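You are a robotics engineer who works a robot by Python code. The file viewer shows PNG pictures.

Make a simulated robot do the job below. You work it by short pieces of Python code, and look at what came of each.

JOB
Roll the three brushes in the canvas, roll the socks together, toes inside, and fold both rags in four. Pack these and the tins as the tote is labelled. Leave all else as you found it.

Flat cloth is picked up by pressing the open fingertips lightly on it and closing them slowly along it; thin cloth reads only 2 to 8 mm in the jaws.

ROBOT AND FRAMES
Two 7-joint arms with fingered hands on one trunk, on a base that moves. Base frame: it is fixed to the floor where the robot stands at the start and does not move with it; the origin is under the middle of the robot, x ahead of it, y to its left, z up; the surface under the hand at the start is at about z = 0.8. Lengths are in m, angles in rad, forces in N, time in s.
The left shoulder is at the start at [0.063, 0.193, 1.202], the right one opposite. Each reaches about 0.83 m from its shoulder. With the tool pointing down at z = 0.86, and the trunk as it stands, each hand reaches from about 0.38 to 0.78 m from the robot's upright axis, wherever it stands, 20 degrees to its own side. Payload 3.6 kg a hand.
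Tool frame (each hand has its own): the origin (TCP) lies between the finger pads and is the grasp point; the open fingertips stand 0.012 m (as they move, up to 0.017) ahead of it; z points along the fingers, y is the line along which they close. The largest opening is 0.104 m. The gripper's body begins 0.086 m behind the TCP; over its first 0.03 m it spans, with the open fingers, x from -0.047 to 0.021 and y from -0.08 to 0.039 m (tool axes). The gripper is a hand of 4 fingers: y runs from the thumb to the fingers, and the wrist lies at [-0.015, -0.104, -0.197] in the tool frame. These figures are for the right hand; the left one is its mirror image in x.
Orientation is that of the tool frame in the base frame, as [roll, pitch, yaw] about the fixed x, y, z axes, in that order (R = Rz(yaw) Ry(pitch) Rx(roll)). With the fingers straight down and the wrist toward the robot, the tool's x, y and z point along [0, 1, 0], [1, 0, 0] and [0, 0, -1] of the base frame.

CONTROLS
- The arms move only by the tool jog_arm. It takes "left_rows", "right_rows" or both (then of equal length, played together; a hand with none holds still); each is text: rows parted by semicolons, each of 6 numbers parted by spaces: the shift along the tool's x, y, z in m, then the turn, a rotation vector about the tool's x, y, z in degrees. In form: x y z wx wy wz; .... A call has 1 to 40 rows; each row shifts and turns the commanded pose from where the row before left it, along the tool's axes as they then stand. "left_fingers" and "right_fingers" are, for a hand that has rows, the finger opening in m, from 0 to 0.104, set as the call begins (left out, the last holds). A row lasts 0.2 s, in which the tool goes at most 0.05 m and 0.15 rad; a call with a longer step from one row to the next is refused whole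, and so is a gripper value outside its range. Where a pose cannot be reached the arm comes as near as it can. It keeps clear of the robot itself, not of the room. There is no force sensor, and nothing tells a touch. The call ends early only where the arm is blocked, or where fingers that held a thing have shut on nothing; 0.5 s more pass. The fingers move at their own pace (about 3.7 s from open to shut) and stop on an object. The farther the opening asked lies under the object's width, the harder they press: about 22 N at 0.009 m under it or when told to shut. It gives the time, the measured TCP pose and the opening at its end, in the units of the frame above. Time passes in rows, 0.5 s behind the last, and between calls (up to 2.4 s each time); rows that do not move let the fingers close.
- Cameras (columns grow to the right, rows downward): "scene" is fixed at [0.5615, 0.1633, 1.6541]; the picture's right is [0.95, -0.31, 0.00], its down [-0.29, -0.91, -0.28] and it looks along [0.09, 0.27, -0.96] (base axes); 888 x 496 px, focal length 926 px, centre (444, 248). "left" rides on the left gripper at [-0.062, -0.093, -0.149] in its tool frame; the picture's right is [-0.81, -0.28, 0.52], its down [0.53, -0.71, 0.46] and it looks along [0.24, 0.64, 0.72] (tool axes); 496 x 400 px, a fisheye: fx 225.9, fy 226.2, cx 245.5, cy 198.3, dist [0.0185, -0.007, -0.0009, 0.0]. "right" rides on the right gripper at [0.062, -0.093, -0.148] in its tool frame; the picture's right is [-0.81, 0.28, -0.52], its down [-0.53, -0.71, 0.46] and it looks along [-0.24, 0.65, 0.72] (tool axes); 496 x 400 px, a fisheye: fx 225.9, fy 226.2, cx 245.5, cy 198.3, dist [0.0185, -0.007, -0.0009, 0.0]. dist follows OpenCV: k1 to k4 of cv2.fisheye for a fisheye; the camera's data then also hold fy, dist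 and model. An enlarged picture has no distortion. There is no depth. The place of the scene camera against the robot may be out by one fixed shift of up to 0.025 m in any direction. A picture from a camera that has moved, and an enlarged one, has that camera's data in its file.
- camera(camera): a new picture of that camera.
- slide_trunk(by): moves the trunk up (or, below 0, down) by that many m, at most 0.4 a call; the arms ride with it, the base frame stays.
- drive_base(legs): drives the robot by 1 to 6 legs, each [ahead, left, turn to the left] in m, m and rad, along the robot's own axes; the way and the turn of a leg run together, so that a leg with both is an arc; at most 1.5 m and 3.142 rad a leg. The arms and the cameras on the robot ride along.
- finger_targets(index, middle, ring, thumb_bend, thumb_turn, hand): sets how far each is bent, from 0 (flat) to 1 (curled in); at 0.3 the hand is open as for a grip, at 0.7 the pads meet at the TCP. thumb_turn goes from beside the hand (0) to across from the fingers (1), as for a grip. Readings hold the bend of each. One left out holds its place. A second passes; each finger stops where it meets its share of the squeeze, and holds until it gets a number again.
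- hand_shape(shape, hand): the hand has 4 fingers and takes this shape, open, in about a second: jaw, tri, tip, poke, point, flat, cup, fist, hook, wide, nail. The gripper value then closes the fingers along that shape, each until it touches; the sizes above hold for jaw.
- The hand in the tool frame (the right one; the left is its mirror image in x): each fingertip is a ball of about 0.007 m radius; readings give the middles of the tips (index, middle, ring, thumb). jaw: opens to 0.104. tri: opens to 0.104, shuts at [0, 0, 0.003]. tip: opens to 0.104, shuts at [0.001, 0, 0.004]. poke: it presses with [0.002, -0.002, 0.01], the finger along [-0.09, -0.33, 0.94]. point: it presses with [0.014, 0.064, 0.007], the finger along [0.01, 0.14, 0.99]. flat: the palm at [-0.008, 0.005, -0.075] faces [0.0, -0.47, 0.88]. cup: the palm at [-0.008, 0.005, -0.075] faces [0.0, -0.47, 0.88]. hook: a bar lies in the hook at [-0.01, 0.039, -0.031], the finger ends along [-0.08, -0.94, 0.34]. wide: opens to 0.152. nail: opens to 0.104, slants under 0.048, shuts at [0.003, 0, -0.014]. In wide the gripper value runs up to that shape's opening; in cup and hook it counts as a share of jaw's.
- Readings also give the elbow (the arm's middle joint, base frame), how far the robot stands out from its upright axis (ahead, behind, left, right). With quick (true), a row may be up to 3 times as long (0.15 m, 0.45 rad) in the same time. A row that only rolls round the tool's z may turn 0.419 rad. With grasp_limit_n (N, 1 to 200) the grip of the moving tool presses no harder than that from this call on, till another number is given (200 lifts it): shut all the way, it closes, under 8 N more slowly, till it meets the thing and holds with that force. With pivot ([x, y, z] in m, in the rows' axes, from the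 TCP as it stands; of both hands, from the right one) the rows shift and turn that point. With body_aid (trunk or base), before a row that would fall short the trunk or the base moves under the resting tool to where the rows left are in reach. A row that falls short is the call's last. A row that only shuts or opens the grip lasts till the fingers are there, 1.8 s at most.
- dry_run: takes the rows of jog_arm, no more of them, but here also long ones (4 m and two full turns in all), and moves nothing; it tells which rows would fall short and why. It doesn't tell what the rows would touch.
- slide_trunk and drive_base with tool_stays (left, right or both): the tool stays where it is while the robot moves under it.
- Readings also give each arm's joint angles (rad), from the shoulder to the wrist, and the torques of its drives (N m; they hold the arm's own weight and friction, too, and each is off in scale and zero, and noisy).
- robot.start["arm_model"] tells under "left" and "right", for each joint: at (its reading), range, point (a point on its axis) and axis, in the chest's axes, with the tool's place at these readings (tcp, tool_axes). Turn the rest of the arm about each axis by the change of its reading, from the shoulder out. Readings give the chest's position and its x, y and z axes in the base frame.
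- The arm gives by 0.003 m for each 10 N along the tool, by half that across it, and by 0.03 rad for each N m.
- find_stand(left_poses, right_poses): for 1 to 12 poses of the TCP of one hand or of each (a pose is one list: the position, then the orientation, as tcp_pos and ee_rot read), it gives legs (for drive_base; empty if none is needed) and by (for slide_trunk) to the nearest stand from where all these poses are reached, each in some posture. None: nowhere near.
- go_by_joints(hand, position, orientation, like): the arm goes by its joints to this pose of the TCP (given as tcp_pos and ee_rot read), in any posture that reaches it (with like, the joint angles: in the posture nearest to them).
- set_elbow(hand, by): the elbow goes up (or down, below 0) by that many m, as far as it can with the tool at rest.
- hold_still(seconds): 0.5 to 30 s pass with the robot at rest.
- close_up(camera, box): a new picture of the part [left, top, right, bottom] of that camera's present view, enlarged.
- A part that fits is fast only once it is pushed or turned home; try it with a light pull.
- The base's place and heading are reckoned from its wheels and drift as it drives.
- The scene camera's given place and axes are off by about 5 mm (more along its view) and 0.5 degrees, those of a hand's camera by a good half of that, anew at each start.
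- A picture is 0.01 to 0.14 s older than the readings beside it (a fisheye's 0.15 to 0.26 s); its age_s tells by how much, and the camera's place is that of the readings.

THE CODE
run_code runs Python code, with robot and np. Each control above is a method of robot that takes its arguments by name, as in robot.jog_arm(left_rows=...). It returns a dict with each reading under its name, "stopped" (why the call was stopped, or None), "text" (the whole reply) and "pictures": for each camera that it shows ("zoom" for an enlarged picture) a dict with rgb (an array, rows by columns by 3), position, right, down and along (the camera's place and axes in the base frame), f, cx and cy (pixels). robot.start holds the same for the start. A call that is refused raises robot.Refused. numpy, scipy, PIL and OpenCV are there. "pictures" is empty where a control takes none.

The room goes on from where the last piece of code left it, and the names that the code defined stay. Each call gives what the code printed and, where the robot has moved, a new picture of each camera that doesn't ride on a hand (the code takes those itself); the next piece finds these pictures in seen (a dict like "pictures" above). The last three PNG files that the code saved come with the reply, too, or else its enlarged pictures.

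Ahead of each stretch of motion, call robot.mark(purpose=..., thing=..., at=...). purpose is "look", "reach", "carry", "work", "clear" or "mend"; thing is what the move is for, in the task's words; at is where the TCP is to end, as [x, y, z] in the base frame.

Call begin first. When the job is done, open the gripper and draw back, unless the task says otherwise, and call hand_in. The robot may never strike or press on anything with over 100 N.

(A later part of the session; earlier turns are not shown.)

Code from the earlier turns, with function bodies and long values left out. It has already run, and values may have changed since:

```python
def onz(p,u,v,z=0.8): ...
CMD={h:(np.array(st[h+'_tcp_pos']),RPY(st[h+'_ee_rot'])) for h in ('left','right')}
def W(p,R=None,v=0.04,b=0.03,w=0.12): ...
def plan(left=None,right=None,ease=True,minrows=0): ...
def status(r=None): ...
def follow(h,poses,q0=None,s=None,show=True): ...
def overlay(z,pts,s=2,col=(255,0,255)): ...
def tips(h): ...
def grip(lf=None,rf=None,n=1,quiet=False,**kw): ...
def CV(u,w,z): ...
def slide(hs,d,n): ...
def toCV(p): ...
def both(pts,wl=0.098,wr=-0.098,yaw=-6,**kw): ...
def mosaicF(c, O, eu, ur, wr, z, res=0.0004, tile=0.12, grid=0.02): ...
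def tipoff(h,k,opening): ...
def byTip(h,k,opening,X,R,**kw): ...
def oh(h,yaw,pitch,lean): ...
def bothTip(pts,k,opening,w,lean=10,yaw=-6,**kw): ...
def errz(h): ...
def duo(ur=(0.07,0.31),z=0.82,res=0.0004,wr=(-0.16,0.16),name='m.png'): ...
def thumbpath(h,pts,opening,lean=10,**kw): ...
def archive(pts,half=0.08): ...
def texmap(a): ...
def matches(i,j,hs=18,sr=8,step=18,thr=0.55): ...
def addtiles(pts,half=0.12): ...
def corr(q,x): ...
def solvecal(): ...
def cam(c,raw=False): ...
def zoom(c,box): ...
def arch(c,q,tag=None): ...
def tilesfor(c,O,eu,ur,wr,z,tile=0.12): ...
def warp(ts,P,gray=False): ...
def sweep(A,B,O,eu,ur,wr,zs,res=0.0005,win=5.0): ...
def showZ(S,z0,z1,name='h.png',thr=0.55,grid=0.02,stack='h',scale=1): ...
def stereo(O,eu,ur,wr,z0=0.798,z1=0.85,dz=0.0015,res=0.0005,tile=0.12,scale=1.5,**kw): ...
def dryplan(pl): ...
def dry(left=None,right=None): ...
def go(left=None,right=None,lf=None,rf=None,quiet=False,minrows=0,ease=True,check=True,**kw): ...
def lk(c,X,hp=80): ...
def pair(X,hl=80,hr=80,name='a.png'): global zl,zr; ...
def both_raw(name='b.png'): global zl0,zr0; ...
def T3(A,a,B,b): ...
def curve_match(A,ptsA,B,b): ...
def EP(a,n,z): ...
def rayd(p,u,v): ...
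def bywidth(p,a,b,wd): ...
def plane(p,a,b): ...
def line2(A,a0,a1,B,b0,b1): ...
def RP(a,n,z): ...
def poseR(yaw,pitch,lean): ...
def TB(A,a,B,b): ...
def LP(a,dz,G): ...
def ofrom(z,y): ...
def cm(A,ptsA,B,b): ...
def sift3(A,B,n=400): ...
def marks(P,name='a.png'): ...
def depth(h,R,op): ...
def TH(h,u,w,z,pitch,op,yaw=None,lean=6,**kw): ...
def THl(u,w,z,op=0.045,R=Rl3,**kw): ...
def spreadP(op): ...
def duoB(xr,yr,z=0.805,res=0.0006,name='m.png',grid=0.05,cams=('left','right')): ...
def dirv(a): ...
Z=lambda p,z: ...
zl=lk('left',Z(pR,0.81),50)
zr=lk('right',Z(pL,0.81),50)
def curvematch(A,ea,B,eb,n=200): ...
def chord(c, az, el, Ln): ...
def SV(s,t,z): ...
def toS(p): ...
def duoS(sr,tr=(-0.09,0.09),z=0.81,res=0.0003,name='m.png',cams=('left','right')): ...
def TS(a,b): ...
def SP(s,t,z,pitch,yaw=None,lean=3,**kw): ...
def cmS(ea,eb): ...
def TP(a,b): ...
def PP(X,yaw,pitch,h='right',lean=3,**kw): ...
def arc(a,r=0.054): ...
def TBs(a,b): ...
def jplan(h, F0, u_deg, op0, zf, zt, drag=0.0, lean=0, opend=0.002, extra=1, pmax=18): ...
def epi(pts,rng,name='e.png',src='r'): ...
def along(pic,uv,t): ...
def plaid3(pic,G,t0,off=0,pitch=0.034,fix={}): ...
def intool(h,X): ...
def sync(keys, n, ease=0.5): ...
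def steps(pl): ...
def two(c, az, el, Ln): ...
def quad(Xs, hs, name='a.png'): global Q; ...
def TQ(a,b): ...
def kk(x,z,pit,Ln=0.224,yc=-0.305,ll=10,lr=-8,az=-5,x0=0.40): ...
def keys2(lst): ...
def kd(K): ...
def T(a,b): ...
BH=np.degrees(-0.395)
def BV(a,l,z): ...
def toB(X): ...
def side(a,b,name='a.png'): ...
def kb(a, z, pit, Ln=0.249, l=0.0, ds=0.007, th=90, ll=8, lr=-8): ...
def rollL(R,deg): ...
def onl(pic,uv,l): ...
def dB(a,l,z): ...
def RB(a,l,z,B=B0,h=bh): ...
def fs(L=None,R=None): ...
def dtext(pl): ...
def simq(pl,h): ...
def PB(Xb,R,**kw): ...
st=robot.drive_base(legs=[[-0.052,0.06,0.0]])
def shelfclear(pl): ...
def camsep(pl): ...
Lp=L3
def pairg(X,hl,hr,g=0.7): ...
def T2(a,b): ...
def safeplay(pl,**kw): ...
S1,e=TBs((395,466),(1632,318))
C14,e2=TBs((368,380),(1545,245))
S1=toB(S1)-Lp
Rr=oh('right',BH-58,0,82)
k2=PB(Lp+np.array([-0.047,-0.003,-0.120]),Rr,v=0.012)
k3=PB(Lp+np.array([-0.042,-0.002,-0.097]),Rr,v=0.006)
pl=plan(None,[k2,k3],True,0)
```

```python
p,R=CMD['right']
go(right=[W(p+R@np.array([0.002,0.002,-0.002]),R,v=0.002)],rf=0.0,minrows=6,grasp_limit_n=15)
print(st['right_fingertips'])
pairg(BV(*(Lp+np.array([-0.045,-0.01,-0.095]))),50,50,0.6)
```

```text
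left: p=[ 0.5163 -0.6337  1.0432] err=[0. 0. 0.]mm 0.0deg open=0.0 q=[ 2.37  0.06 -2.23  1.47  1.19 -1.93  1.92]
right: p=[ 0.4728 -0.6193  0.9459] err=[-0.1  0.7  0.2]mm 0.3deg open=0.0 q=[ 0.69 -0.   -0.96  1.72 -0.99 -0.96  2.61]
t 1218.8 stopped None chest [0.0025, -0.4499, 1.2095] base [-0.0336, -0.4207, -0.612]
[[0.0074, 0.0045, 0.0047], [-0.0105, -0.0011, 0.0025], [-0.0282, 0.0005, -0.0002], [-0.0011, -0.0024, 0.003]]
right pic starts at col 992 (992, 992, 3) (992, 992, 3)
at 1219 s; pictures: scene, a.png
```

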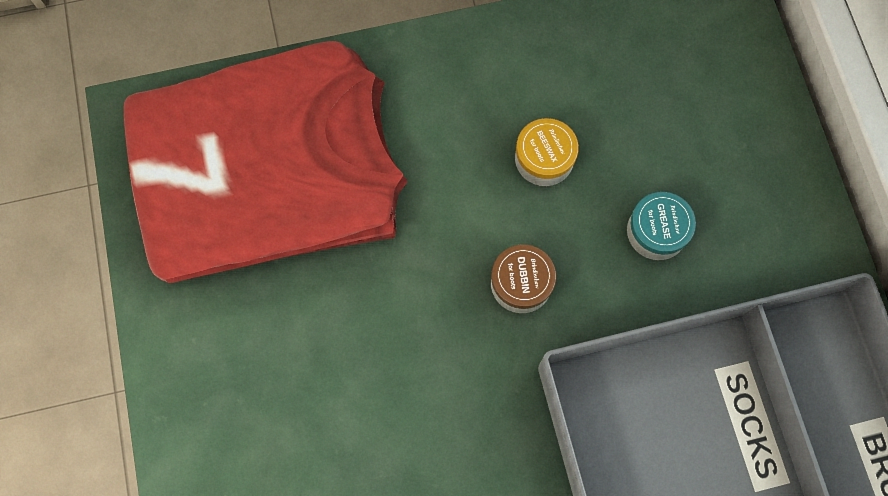

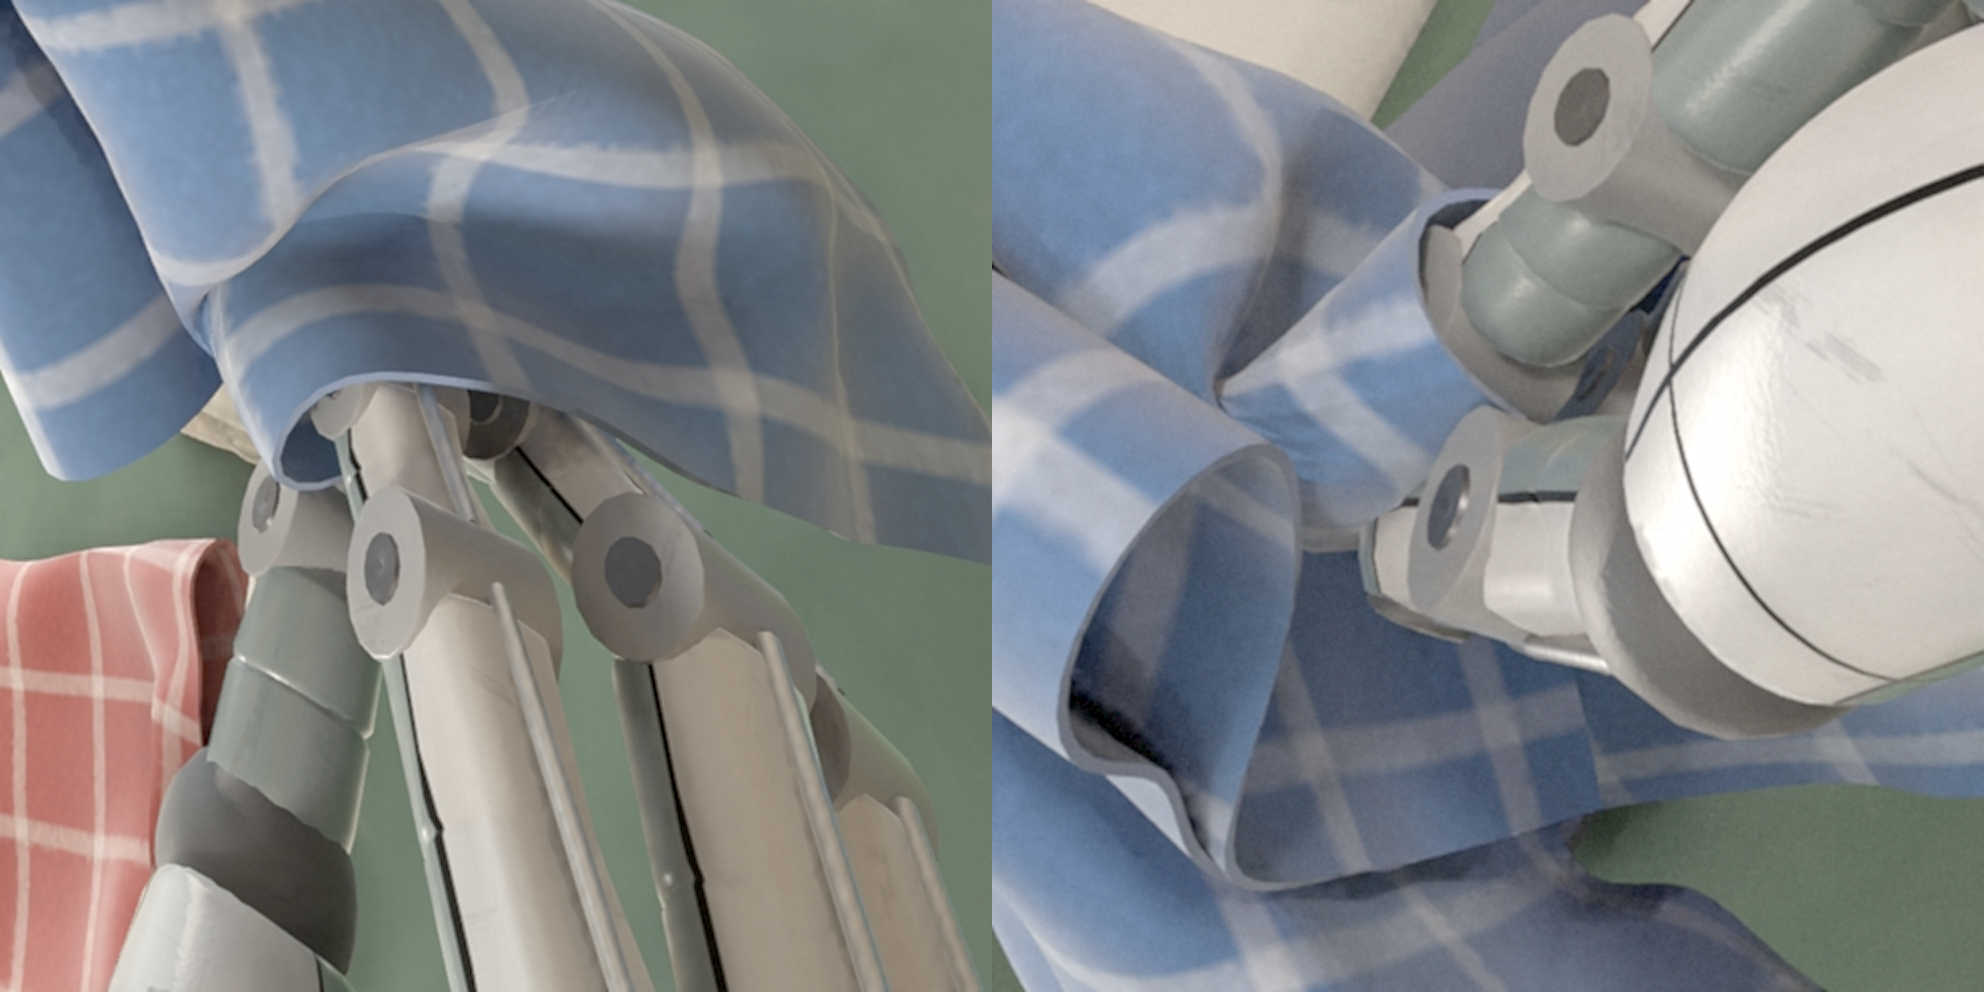

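```python
La=np.array([0.59,0.085,1.04]); Lb_=np.array([0.575,0.09,1.035])
keys={'left':[PB(La,oh('left',BH+16,17,-20)),PB(Lb_,oh('left',BH+2,6,-8))],
      'right':[PB(La+np.array([-0.04,-0.055,-0.08]),oh('right',BH-32,0,78)),PB(Lb_+np.array([-0.005,-0.098,-0.038]),oh('right',BH-6,0,68))]}
pl=sync(keys,16); print(camsep(pl),shelfclear(pl)); steps(pl)
robot.mark(purpose='mend',thing='blue rag',at=[float(x) for x in keys['right'][-1]['p']])
safeplay(pl)
Lp=Lb_
pairg(BV(*(Lp+np.array([-0.01,-0.04,-0.09]))),105,110,0.7)
```

```text
0.10468887878073285 0.11152718319228767
left max step 0.0024 max rot 0.064
right max step 0.0084 max rot 0.078
dist [0.108 0.108 0.108 0.109 0.109 0.109 0.109 0.108 0.107 0.107 0.106 0.106 0.106 0.107 0.108 0.109]
left: p=[ 0.4972 -0.6126  1.0389] err=[-0.2  0.4  0.5]mm 0.3deg open=0.0 q=[ 2.51  0.63 -2.1   2.01  1.07 -1.36  1.66]
right: p=[ 0.4543 -0.7033  0.9989] err=[0.2 0.8 0.6]mm 0.3deg open=0.0 q=[ 1.79  0.69 -1.72  1.69  0.53 -0.04  2.17]
t 1223.4 stopped None chest [0.0024, -0.4498, 1.2098] base [-0.0336, -0.4206, -0.612]
right pic starts at col 992 (992, 992, 3) (992, 992, 3)
at 1224 s; pictures: scene, a.png
```

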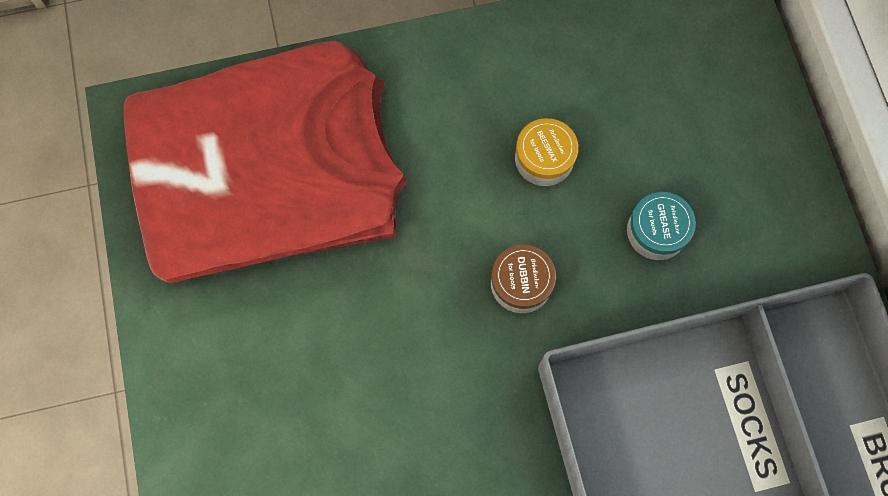

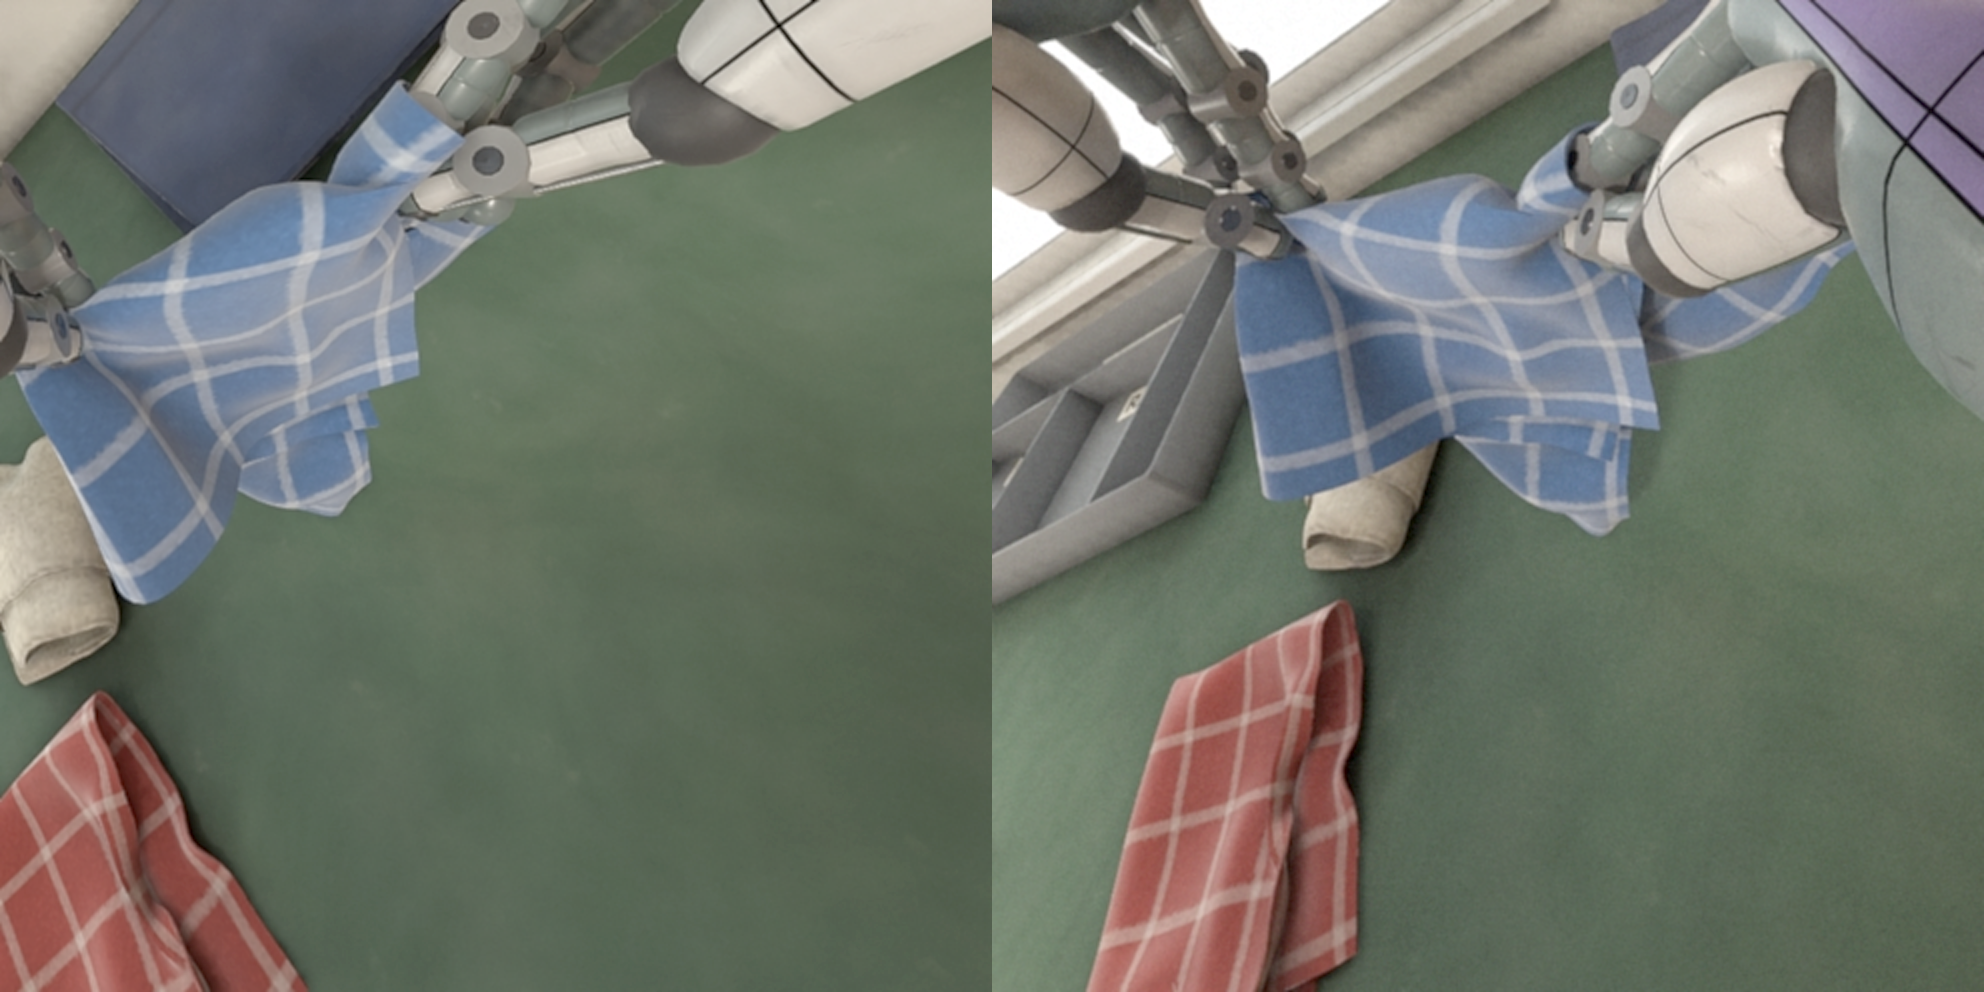

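```python
for nm,a,b in [('L1',(418,375),(1658,428)),('L2',(377,428),(1612,458)),('L3',(338,515),(1600,533)),('L4',(497,224),(1850,245)),('X1 end',(135,602),(1275,498)),('s0 x2',(175,285),(1350,232)),('s0 x3',(305,262),(1450,250))]:
    X,e=TBs(a,b); print(nm,np.round(toB(X)-Lp,4),np.round(e,4))
pairg(BV(*(Lp+np.array([0.0,-0.05,-0.13]))),55,60,0.6)
```

```text
L1 [-0.0146 -0.0623 -0.1412] [0.0002 0.0002]
L2 [-0.0221 -0.037  -0.1504] [0.0007 0.0007]
L3 [-0.0301  0.0123 -0.2172] [0.0017 0.0017]
L4 [ 0.0442 -0.1289 -0.1546] [0.0145 0.0145]
X1 end [-0.0635  0.0447 -0.0698] [0.0003 0.0003]
s0 x2 [-0.0111 -0.0336 -0.007 ] [0.0009 0.0009]
s0 x3 [-0.016  -0.0651 -0.0211] [0.0001 0.0001]
right pic starts at col 992 (992, 992, 3) (992, 992, 3)
at 1224 s; pictures: a.png
```

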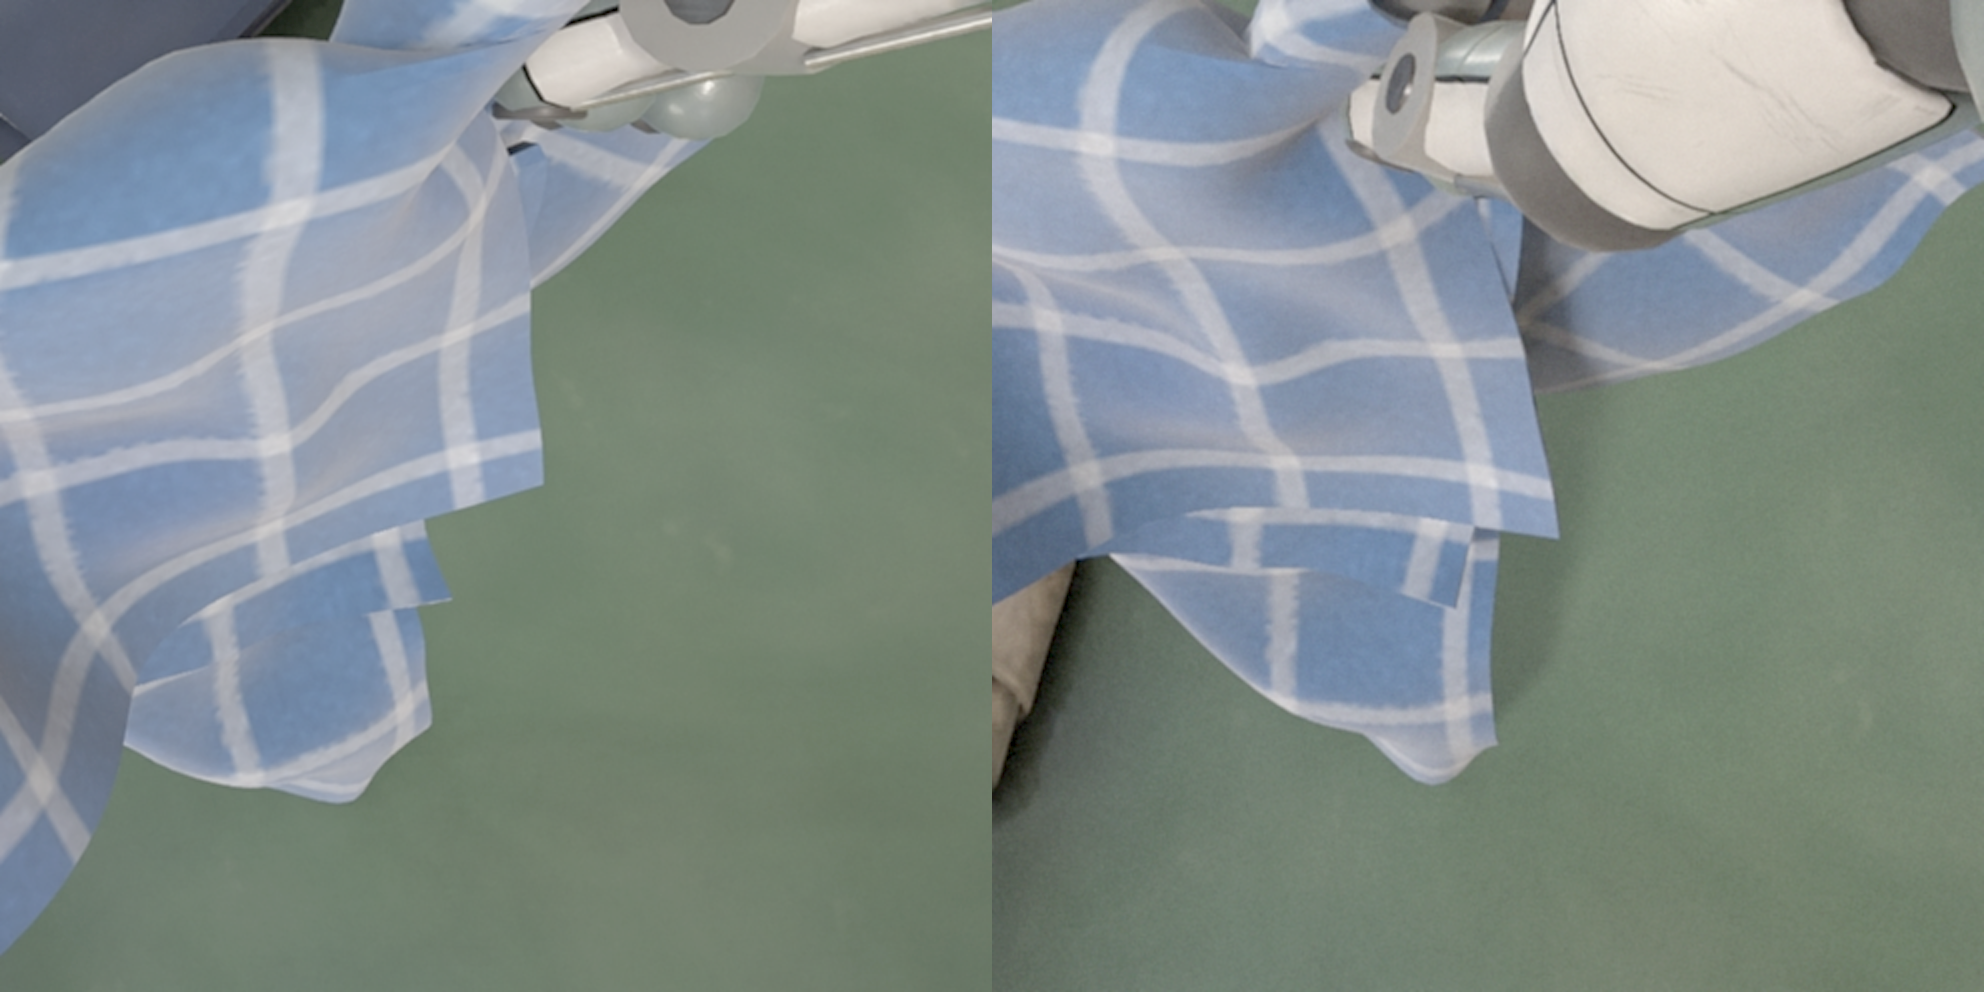

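```python
K=[(0.495,0.085,1.012,(-0.005,-0.097,-0.042),6,-8),(0.515,0.085,0.972,(-0.005,-0.098,-0.040),2,-6),(0.56,0.083,0.925,(-0.005,-0.101,-0.030),-4,-2),(0.603,0.08,0.885,(-0.005,-0.104,-0.017),-10,2),(0.625,0.08,0.853,(-0.005,-0.106,-0.003),-16,6)]
keys={'left':[],'right':[]}
for a,l,z_,d,pt,ln in K:
    X=np.array([a,l,z_]); keys['left'].append(PB(X,oh('left',BH+2,pt,ln))); keys['right'].append(PB(X+np.array(d),oh('right',BH-8,min(pt,0)*0.7,68-ln*0.5-4)))
pl=sync(keys,30); print(camsep(pl),shelfclear(pl),dtext(pl)); steps(pl)
```

```text
0.12903223699077102 0.10597047881730544 ['every row is in reach']
left max step 0.0151 max rot 0.027
right max step 0.0138 max rot 0.017
dist [0.109 0.109 0.109 0.109 0.109 0.109 0.109 0.109 0.109 0.109 0.11  0.109 0.109 0.109 0.109 0.109 0.109 0.109 0.109 0.109 0.109 0.109 0.109 0.109 0.109 0.109
 0.109 0.11  0.11  0.11 ]
at 1224 s; pictures: scene
```

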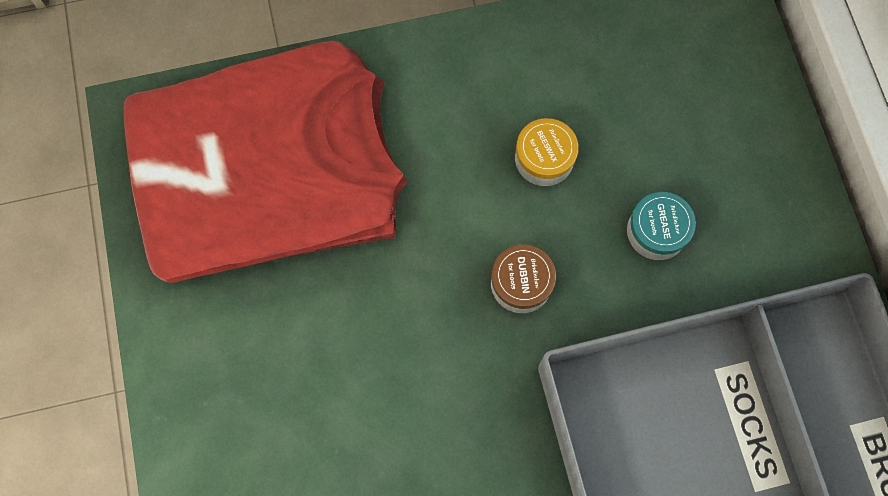

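```python
robot.mark(purpose='mend',thing='blue rag',at=[float(x) for x in keys['left'][-1]['p']])
safeplay(pl)
pairg(BV(0.56,0.04,0.82),105,115,0.8)
```

```text
left: p=[ 0.5415 -0.6409  0.8566] err=[0.2 0.3 0.3]mm 0.2deg open=0.0 q=[ 2.07  0.57 -2.11  1.41  1.35 -0.85  1.3 ]
right: p=[ 0.494  -0.739   0.8524] err=[0.4 0.9 0.7]mm 0.2deg open=0.0 q=[ 1.79  0.37 -2.09  1.11  0.49  0.23  2.44]
t 1230.6 stopped None chest [0.0025, -0.4499, 1.2096] base [-0.0336, -0.4206, -0.612]
right pic starts at col 992 (992, 992, 3) (992, 992, 3)
at 1231 s; pictures: scene, a.png
```

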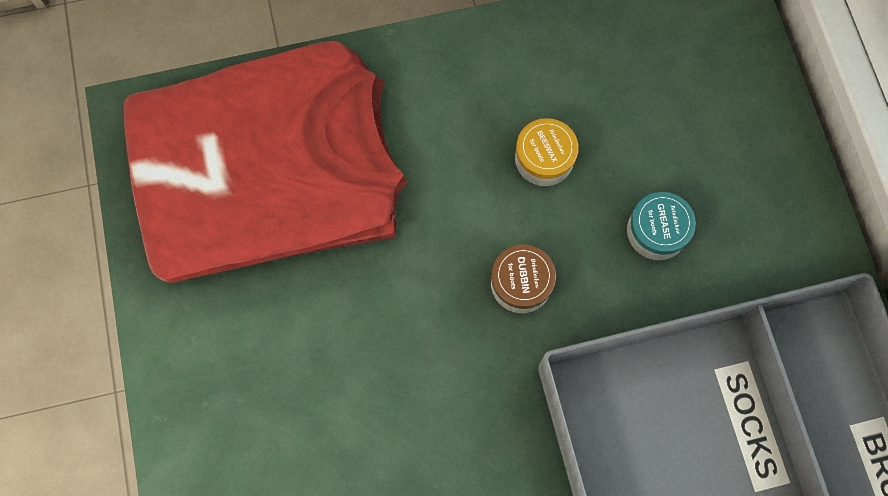

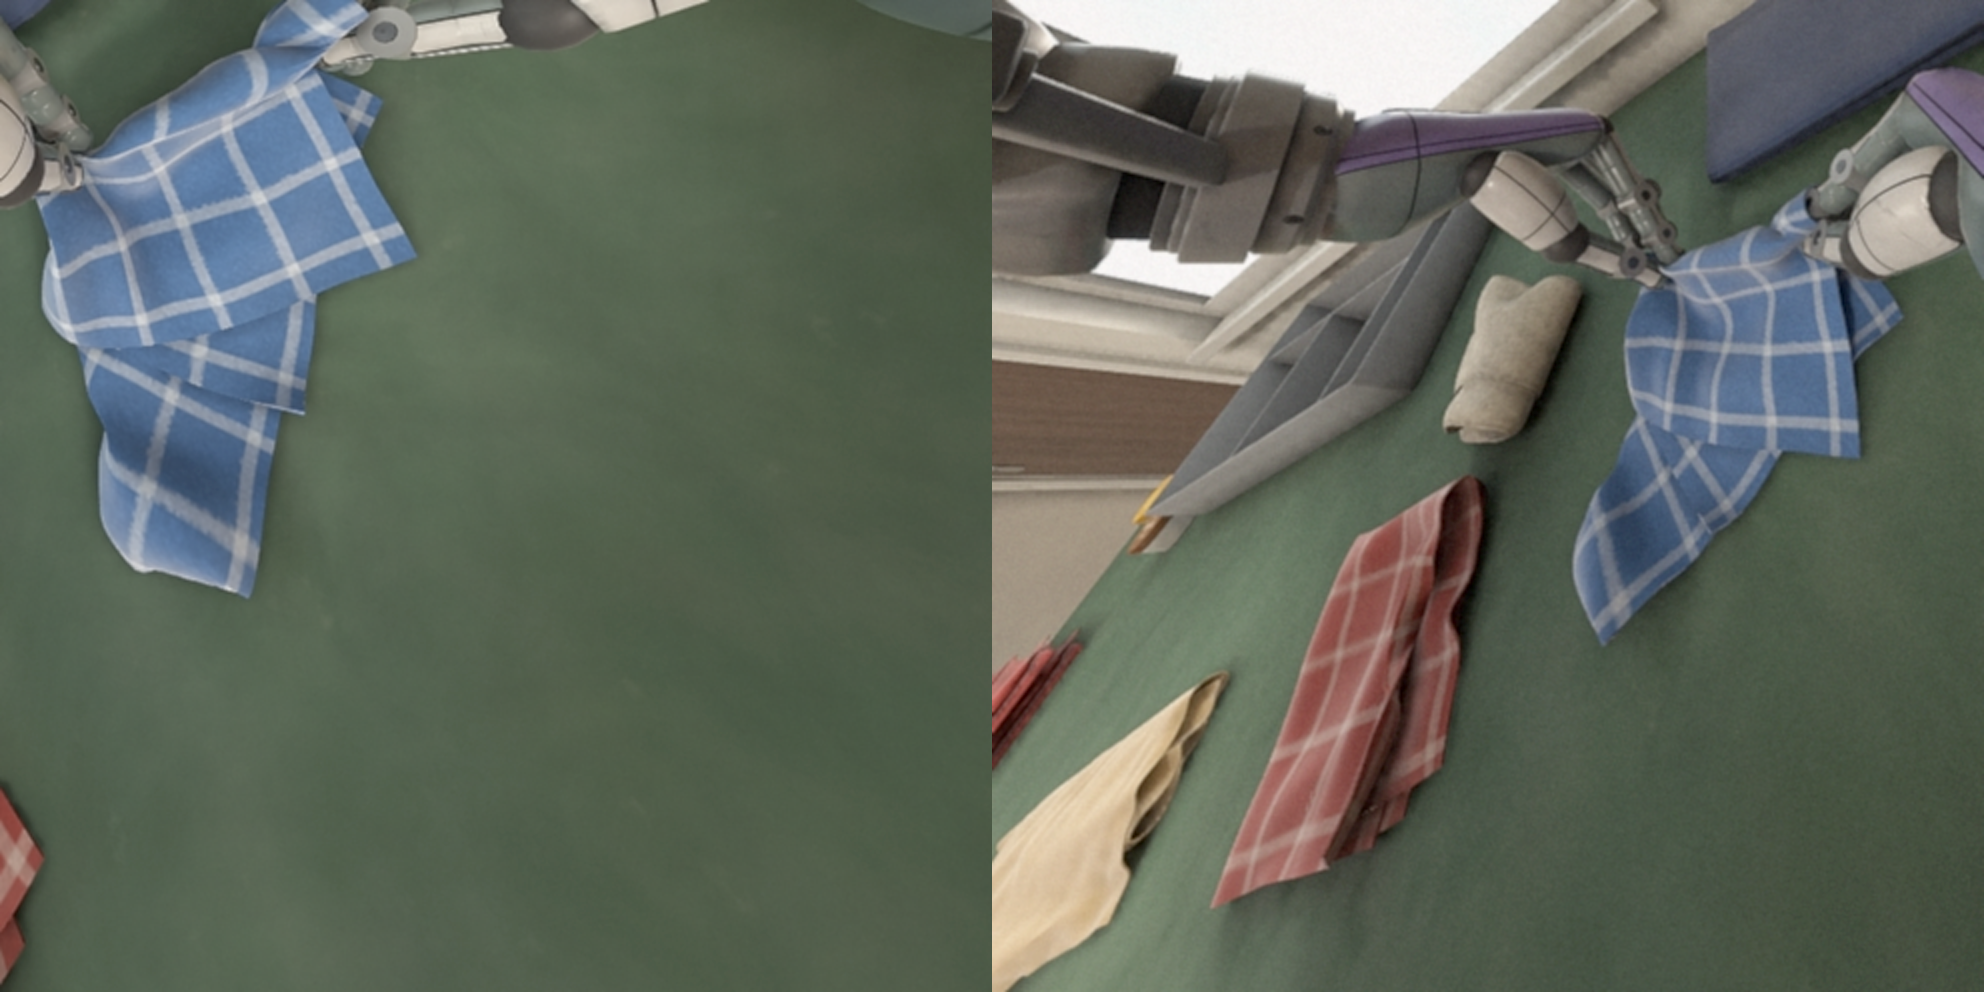

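```python
for nm,a,b in [('L1',(415,256),(1858,457)),('L2',(303,413),(1718,535)),('L3',(248,597),(1605,643)),('L4',(382,100),(1902,315)),('x1 cross',(143,328),(1715,425)),('X1 end',(78,345),(1645,425)),('x0 cross',(65,328),(1650,408))]:
    X,e=TBs(a,b); print(nm,np.round(toB(X),4),np.round(e,4))
p,R=CMD['left']
k=PB(np.array([0.545,0.095,0.895]),oh('left',BH-8,22,8))
pl=sync({'left':[W(p+dB(0,0.001,0.001),R),W(p+dB(-0.002,0.006,0.02),R),W(p+dB(-0.03,0.012,0.045),oh('left',BH-2,0,7)),k]},14)
robot.mark(purpose='mend',thing='blue rag',at=[float(x) for x in k['p']])
safeplay(pl,lf=0.022)
pairg(BV(0.55,0.06,0.82),80,75,0.75)
```

```text
L1 [ 0.5362 -0.0257  0.8007] [0.0001 0.0001]
L2 [0.5023 0.0429 0.8074] [0.0004 0.0004]
L3 [0.463 0.088 0.818] [0.0005 0.0005]
L4 [ 0.5961 -0.0509  0.8018] [0. 0.]
x1 cross [0.5435 0.1018 0.7604] [0.0034 0.0034]
X1 end [0.5458 0.1296 0.793 ] [0.0026 0.0026]
x0 cross [0.5549 0.1351 0.7884] [0.002 0.002]
left: p=[ 0.4712 -0.5948  0.899 ] err=[-0.1  0.7  0.8]mm 0.3deg open=0.0225 q=[ 1.99  0.92 -2.17  2.22  0.   -1.18  2.04]
right: p=[ 0.4936 -0.7395  0.8522] err=[0.  0.4 0.5]mm 0.2deg open=0.0 q=[ 1.79  0.37 -2.09  1.11  0.49  0.23  2.44]
t 1234.7 stopped None chest [0.0026, -0.4501, 1.2089] base [-0.0336, -0.4206, -0.612]
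right pic starts at col 992 (992, 992, 3) (992, 992, 3)
at 1235 s; pictures: scene, a.png
```

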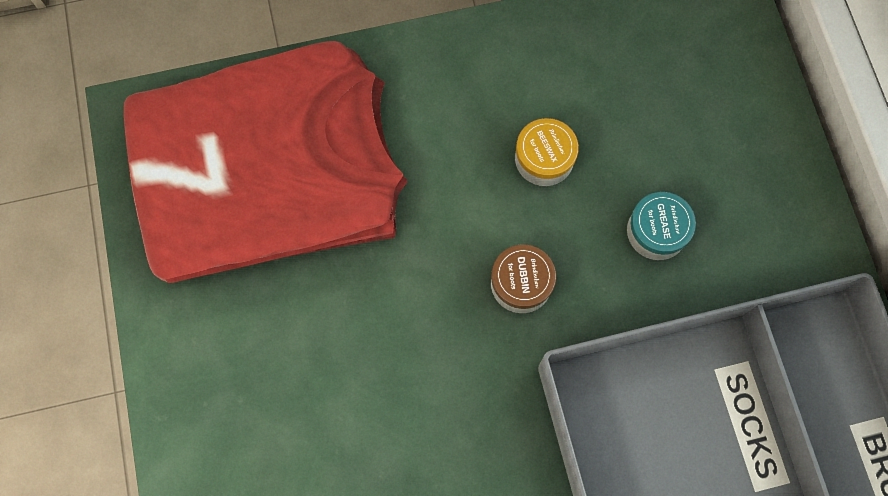

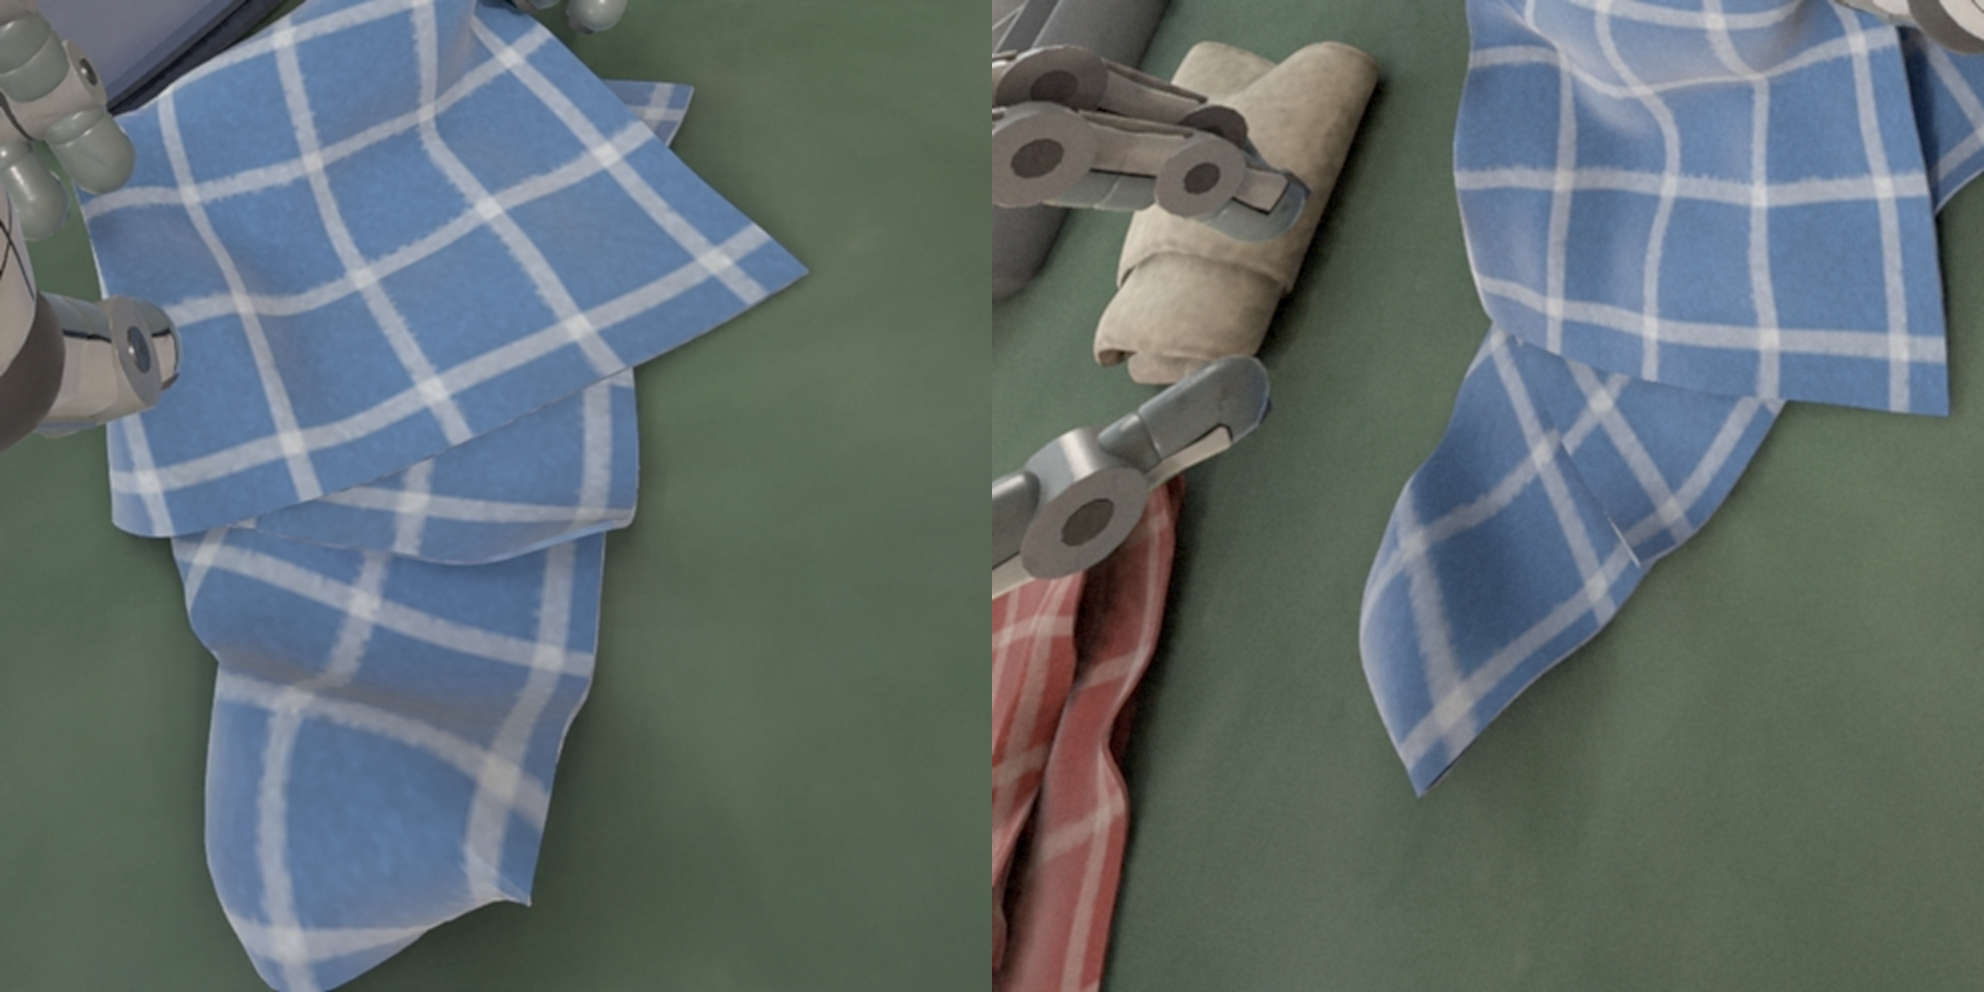

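```python
for nm,a,b in [('x4',(720,262),(1895,345)),('x3',(578,330),(1765,338)),('x2',(432,390),(1650,330)),('x1',(292,445),(1553,310)),('x0',(148,482),(1483,288)),('x0 hem',(165,535),(1491,318)),('x1 hem',(312,497),(1555,352)),('x1 s2',(243,303),(1562,182)),('x1 s1',(188,193),(1566,58)),('L3 c',(365,600),(1545,462))]:
    X,e=TBs(a,b); print(nm,np.round(toB(X),4),np.round(e,4))
for zz in (0.805,0.812,0.82): print([np.round(toB(onz(zl,u/2,v/2,zz)),3) for u,v in ((112,520),(105,430),(85,215))])
pairg(BV(0.535,0.10,0.815),30,25,0.7)
```

```text
x4 [ 0.5475 -0.0158  0.8036] [0.0009 0.0009]
x3 [0.548  0.019  0.8076] [0.0005 0.0005]
x2 [0.5489 0.0533 0.8131] [0.0005 0.0005]
x1 [0.5523 0.0865 0.8176] [0.0003 0.0003]
x0 [0.5586 0.1182 0.8207] [0.0027 0.0027]
x0 hem [0.5515 0.1209 0.8121] [0.0022 0.0022]
x1 hem [0.5429 0.0884 0.8115] [0.0004 0.0004]
x1 s2 [0.5823 0.0794 0.8325] [0.0004 0.0004]
x1 s1 [0.6138 0.0768 0.8455] [0.0006 0.0006]
L3 c [0.5196 0.0886 0.8065] [0.0013 0.0013]
[array([0.572, 0.136, 0.805]), array([0.598, 0.13 , 0.805]), array([0.69 , 0.113, 0.805])]
[array([0.566, 0.133, 0.812]), array([0.591, 0.128, 0.812]), array([0.68 , 0.111, 0.812])]
[array([0.559, 0.131, 0.82 ]), array([0.583, 0.126, 0.82 ]), array([0.668, 0.11 , 0.82 ])]
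right pic starts at col 992 (992, 992, 3) (992, 992, 3)
at 1235 s; pictures: a.png
```

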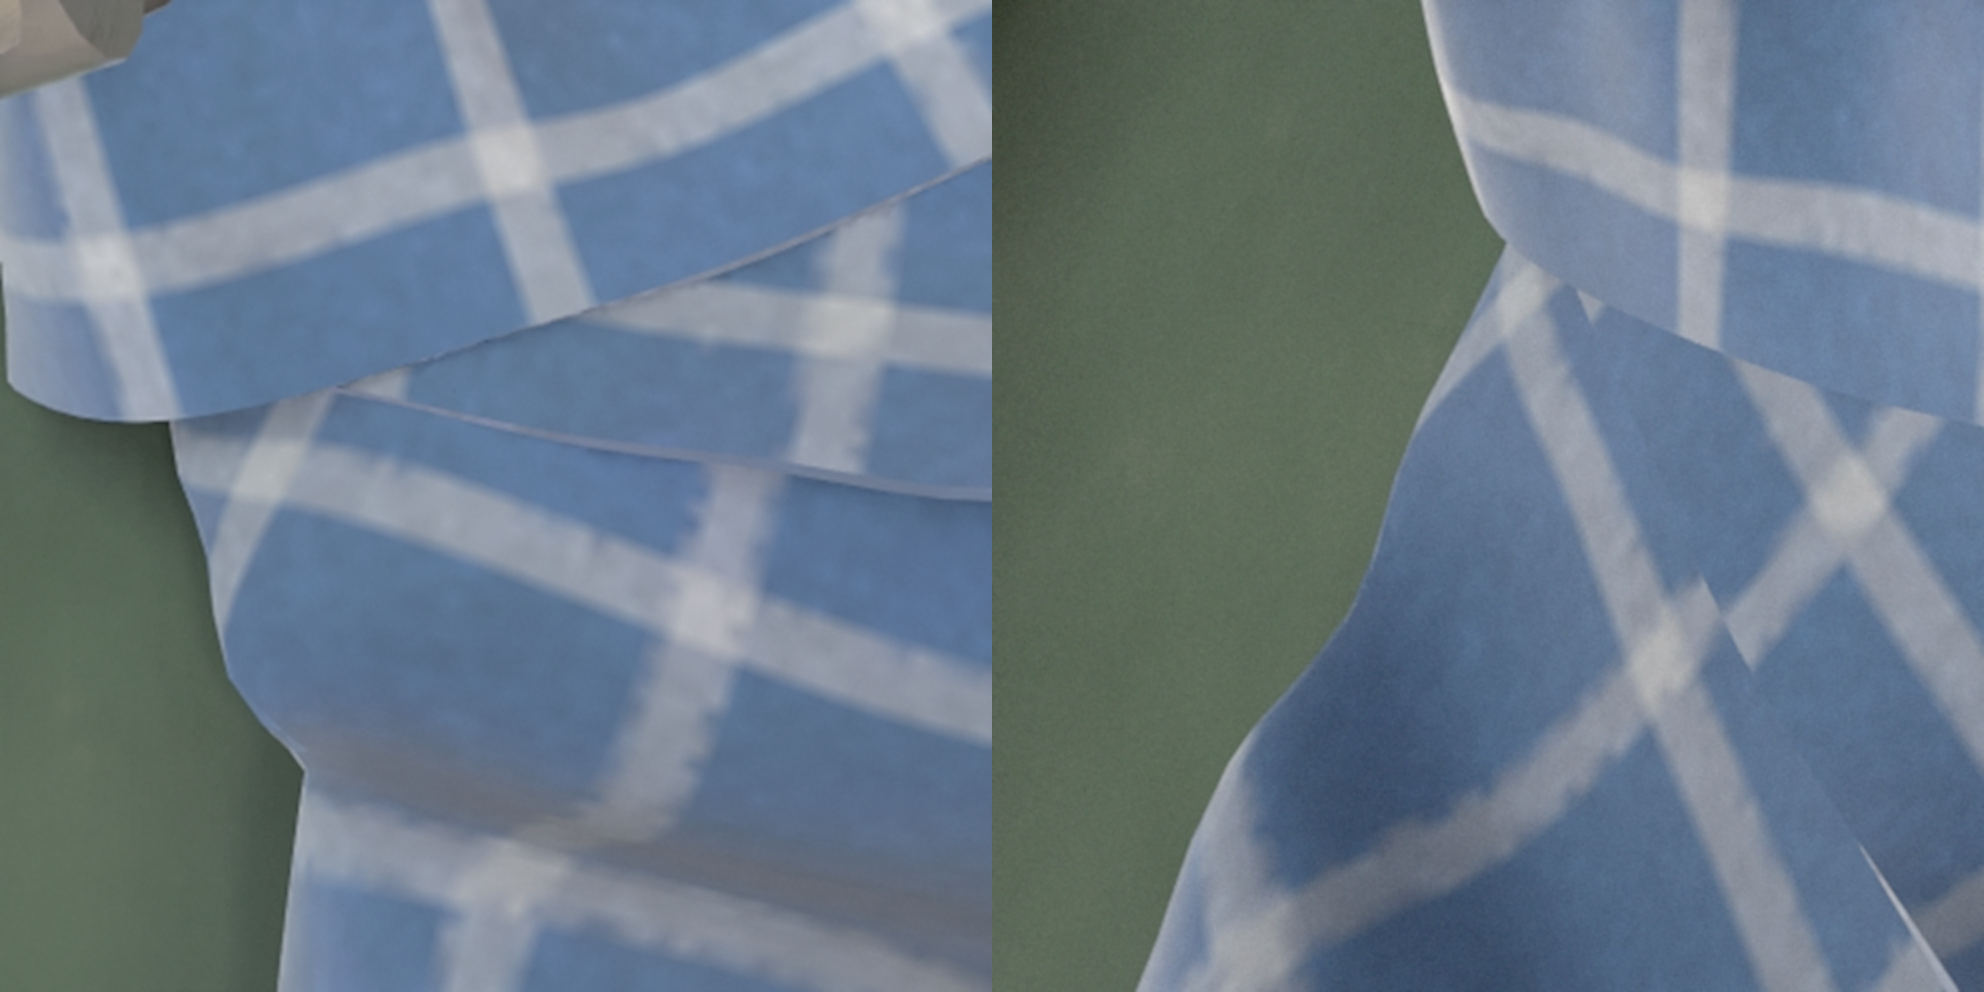

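```python
Rl=oh('left',BH-86,3,-22)
Pc=np.array([0.564,0.1215,0.8150])
k=PB(Pc,Rl,v=0.012)
pl=plan([PB(Pc+np.array([-0.012,0.004,0.04]),Rl,w=0.11),k],None,True,0); print(dtext(pl),len(pl['left']),camsep(pl),np.round(simq(pl,'left')[-1],2))
robot.mark(purpose='mend',thing='blue rag',at=[float(x) for x in k['p']])
safeplay(pl,lf=0.035)
print(np.round([toB(t) for t in tips('left')],4))
pairg(BV(*Pc),50,40,0.7)
```

```text
['every row is in reach'] 17 0.24771748032779528 [ 2.13  0.85 -2.44  1.75  0.2  -0.04  0.78  0.    0.  ]
left: p=[ 0.4984 -0.578   0.8189] err=[-0.3  0.8  0.7]mm 0.2deg open=0.0347 q=[ 2.14  0.85 -2.44  1.76  0.16 -0.04  0.83]
right: p=[ 0.4936 -0.7395  0.8523] err=[0.  0.4 0.6]mm 0.2deg open=0.0 q=[ 1.79  0.37 -2.09  1.11  0.49  0.23  2.44]
t 1238.6 stopped None chest [0.0025, -0.45, 1.2092] base [-0.0336, -0.4207, -0.612]
[[0.559  0.0977 0.8141]
 [0.5759 0.0986 0.8206]
 [0.5902 0.0997 0.8306]
 [0.5617 0.1478 0.8145]]
right pic starts at col 992 (992, 992, 3) (992, 992, 3)
at 1239 s; pictures: scene, a.png
```

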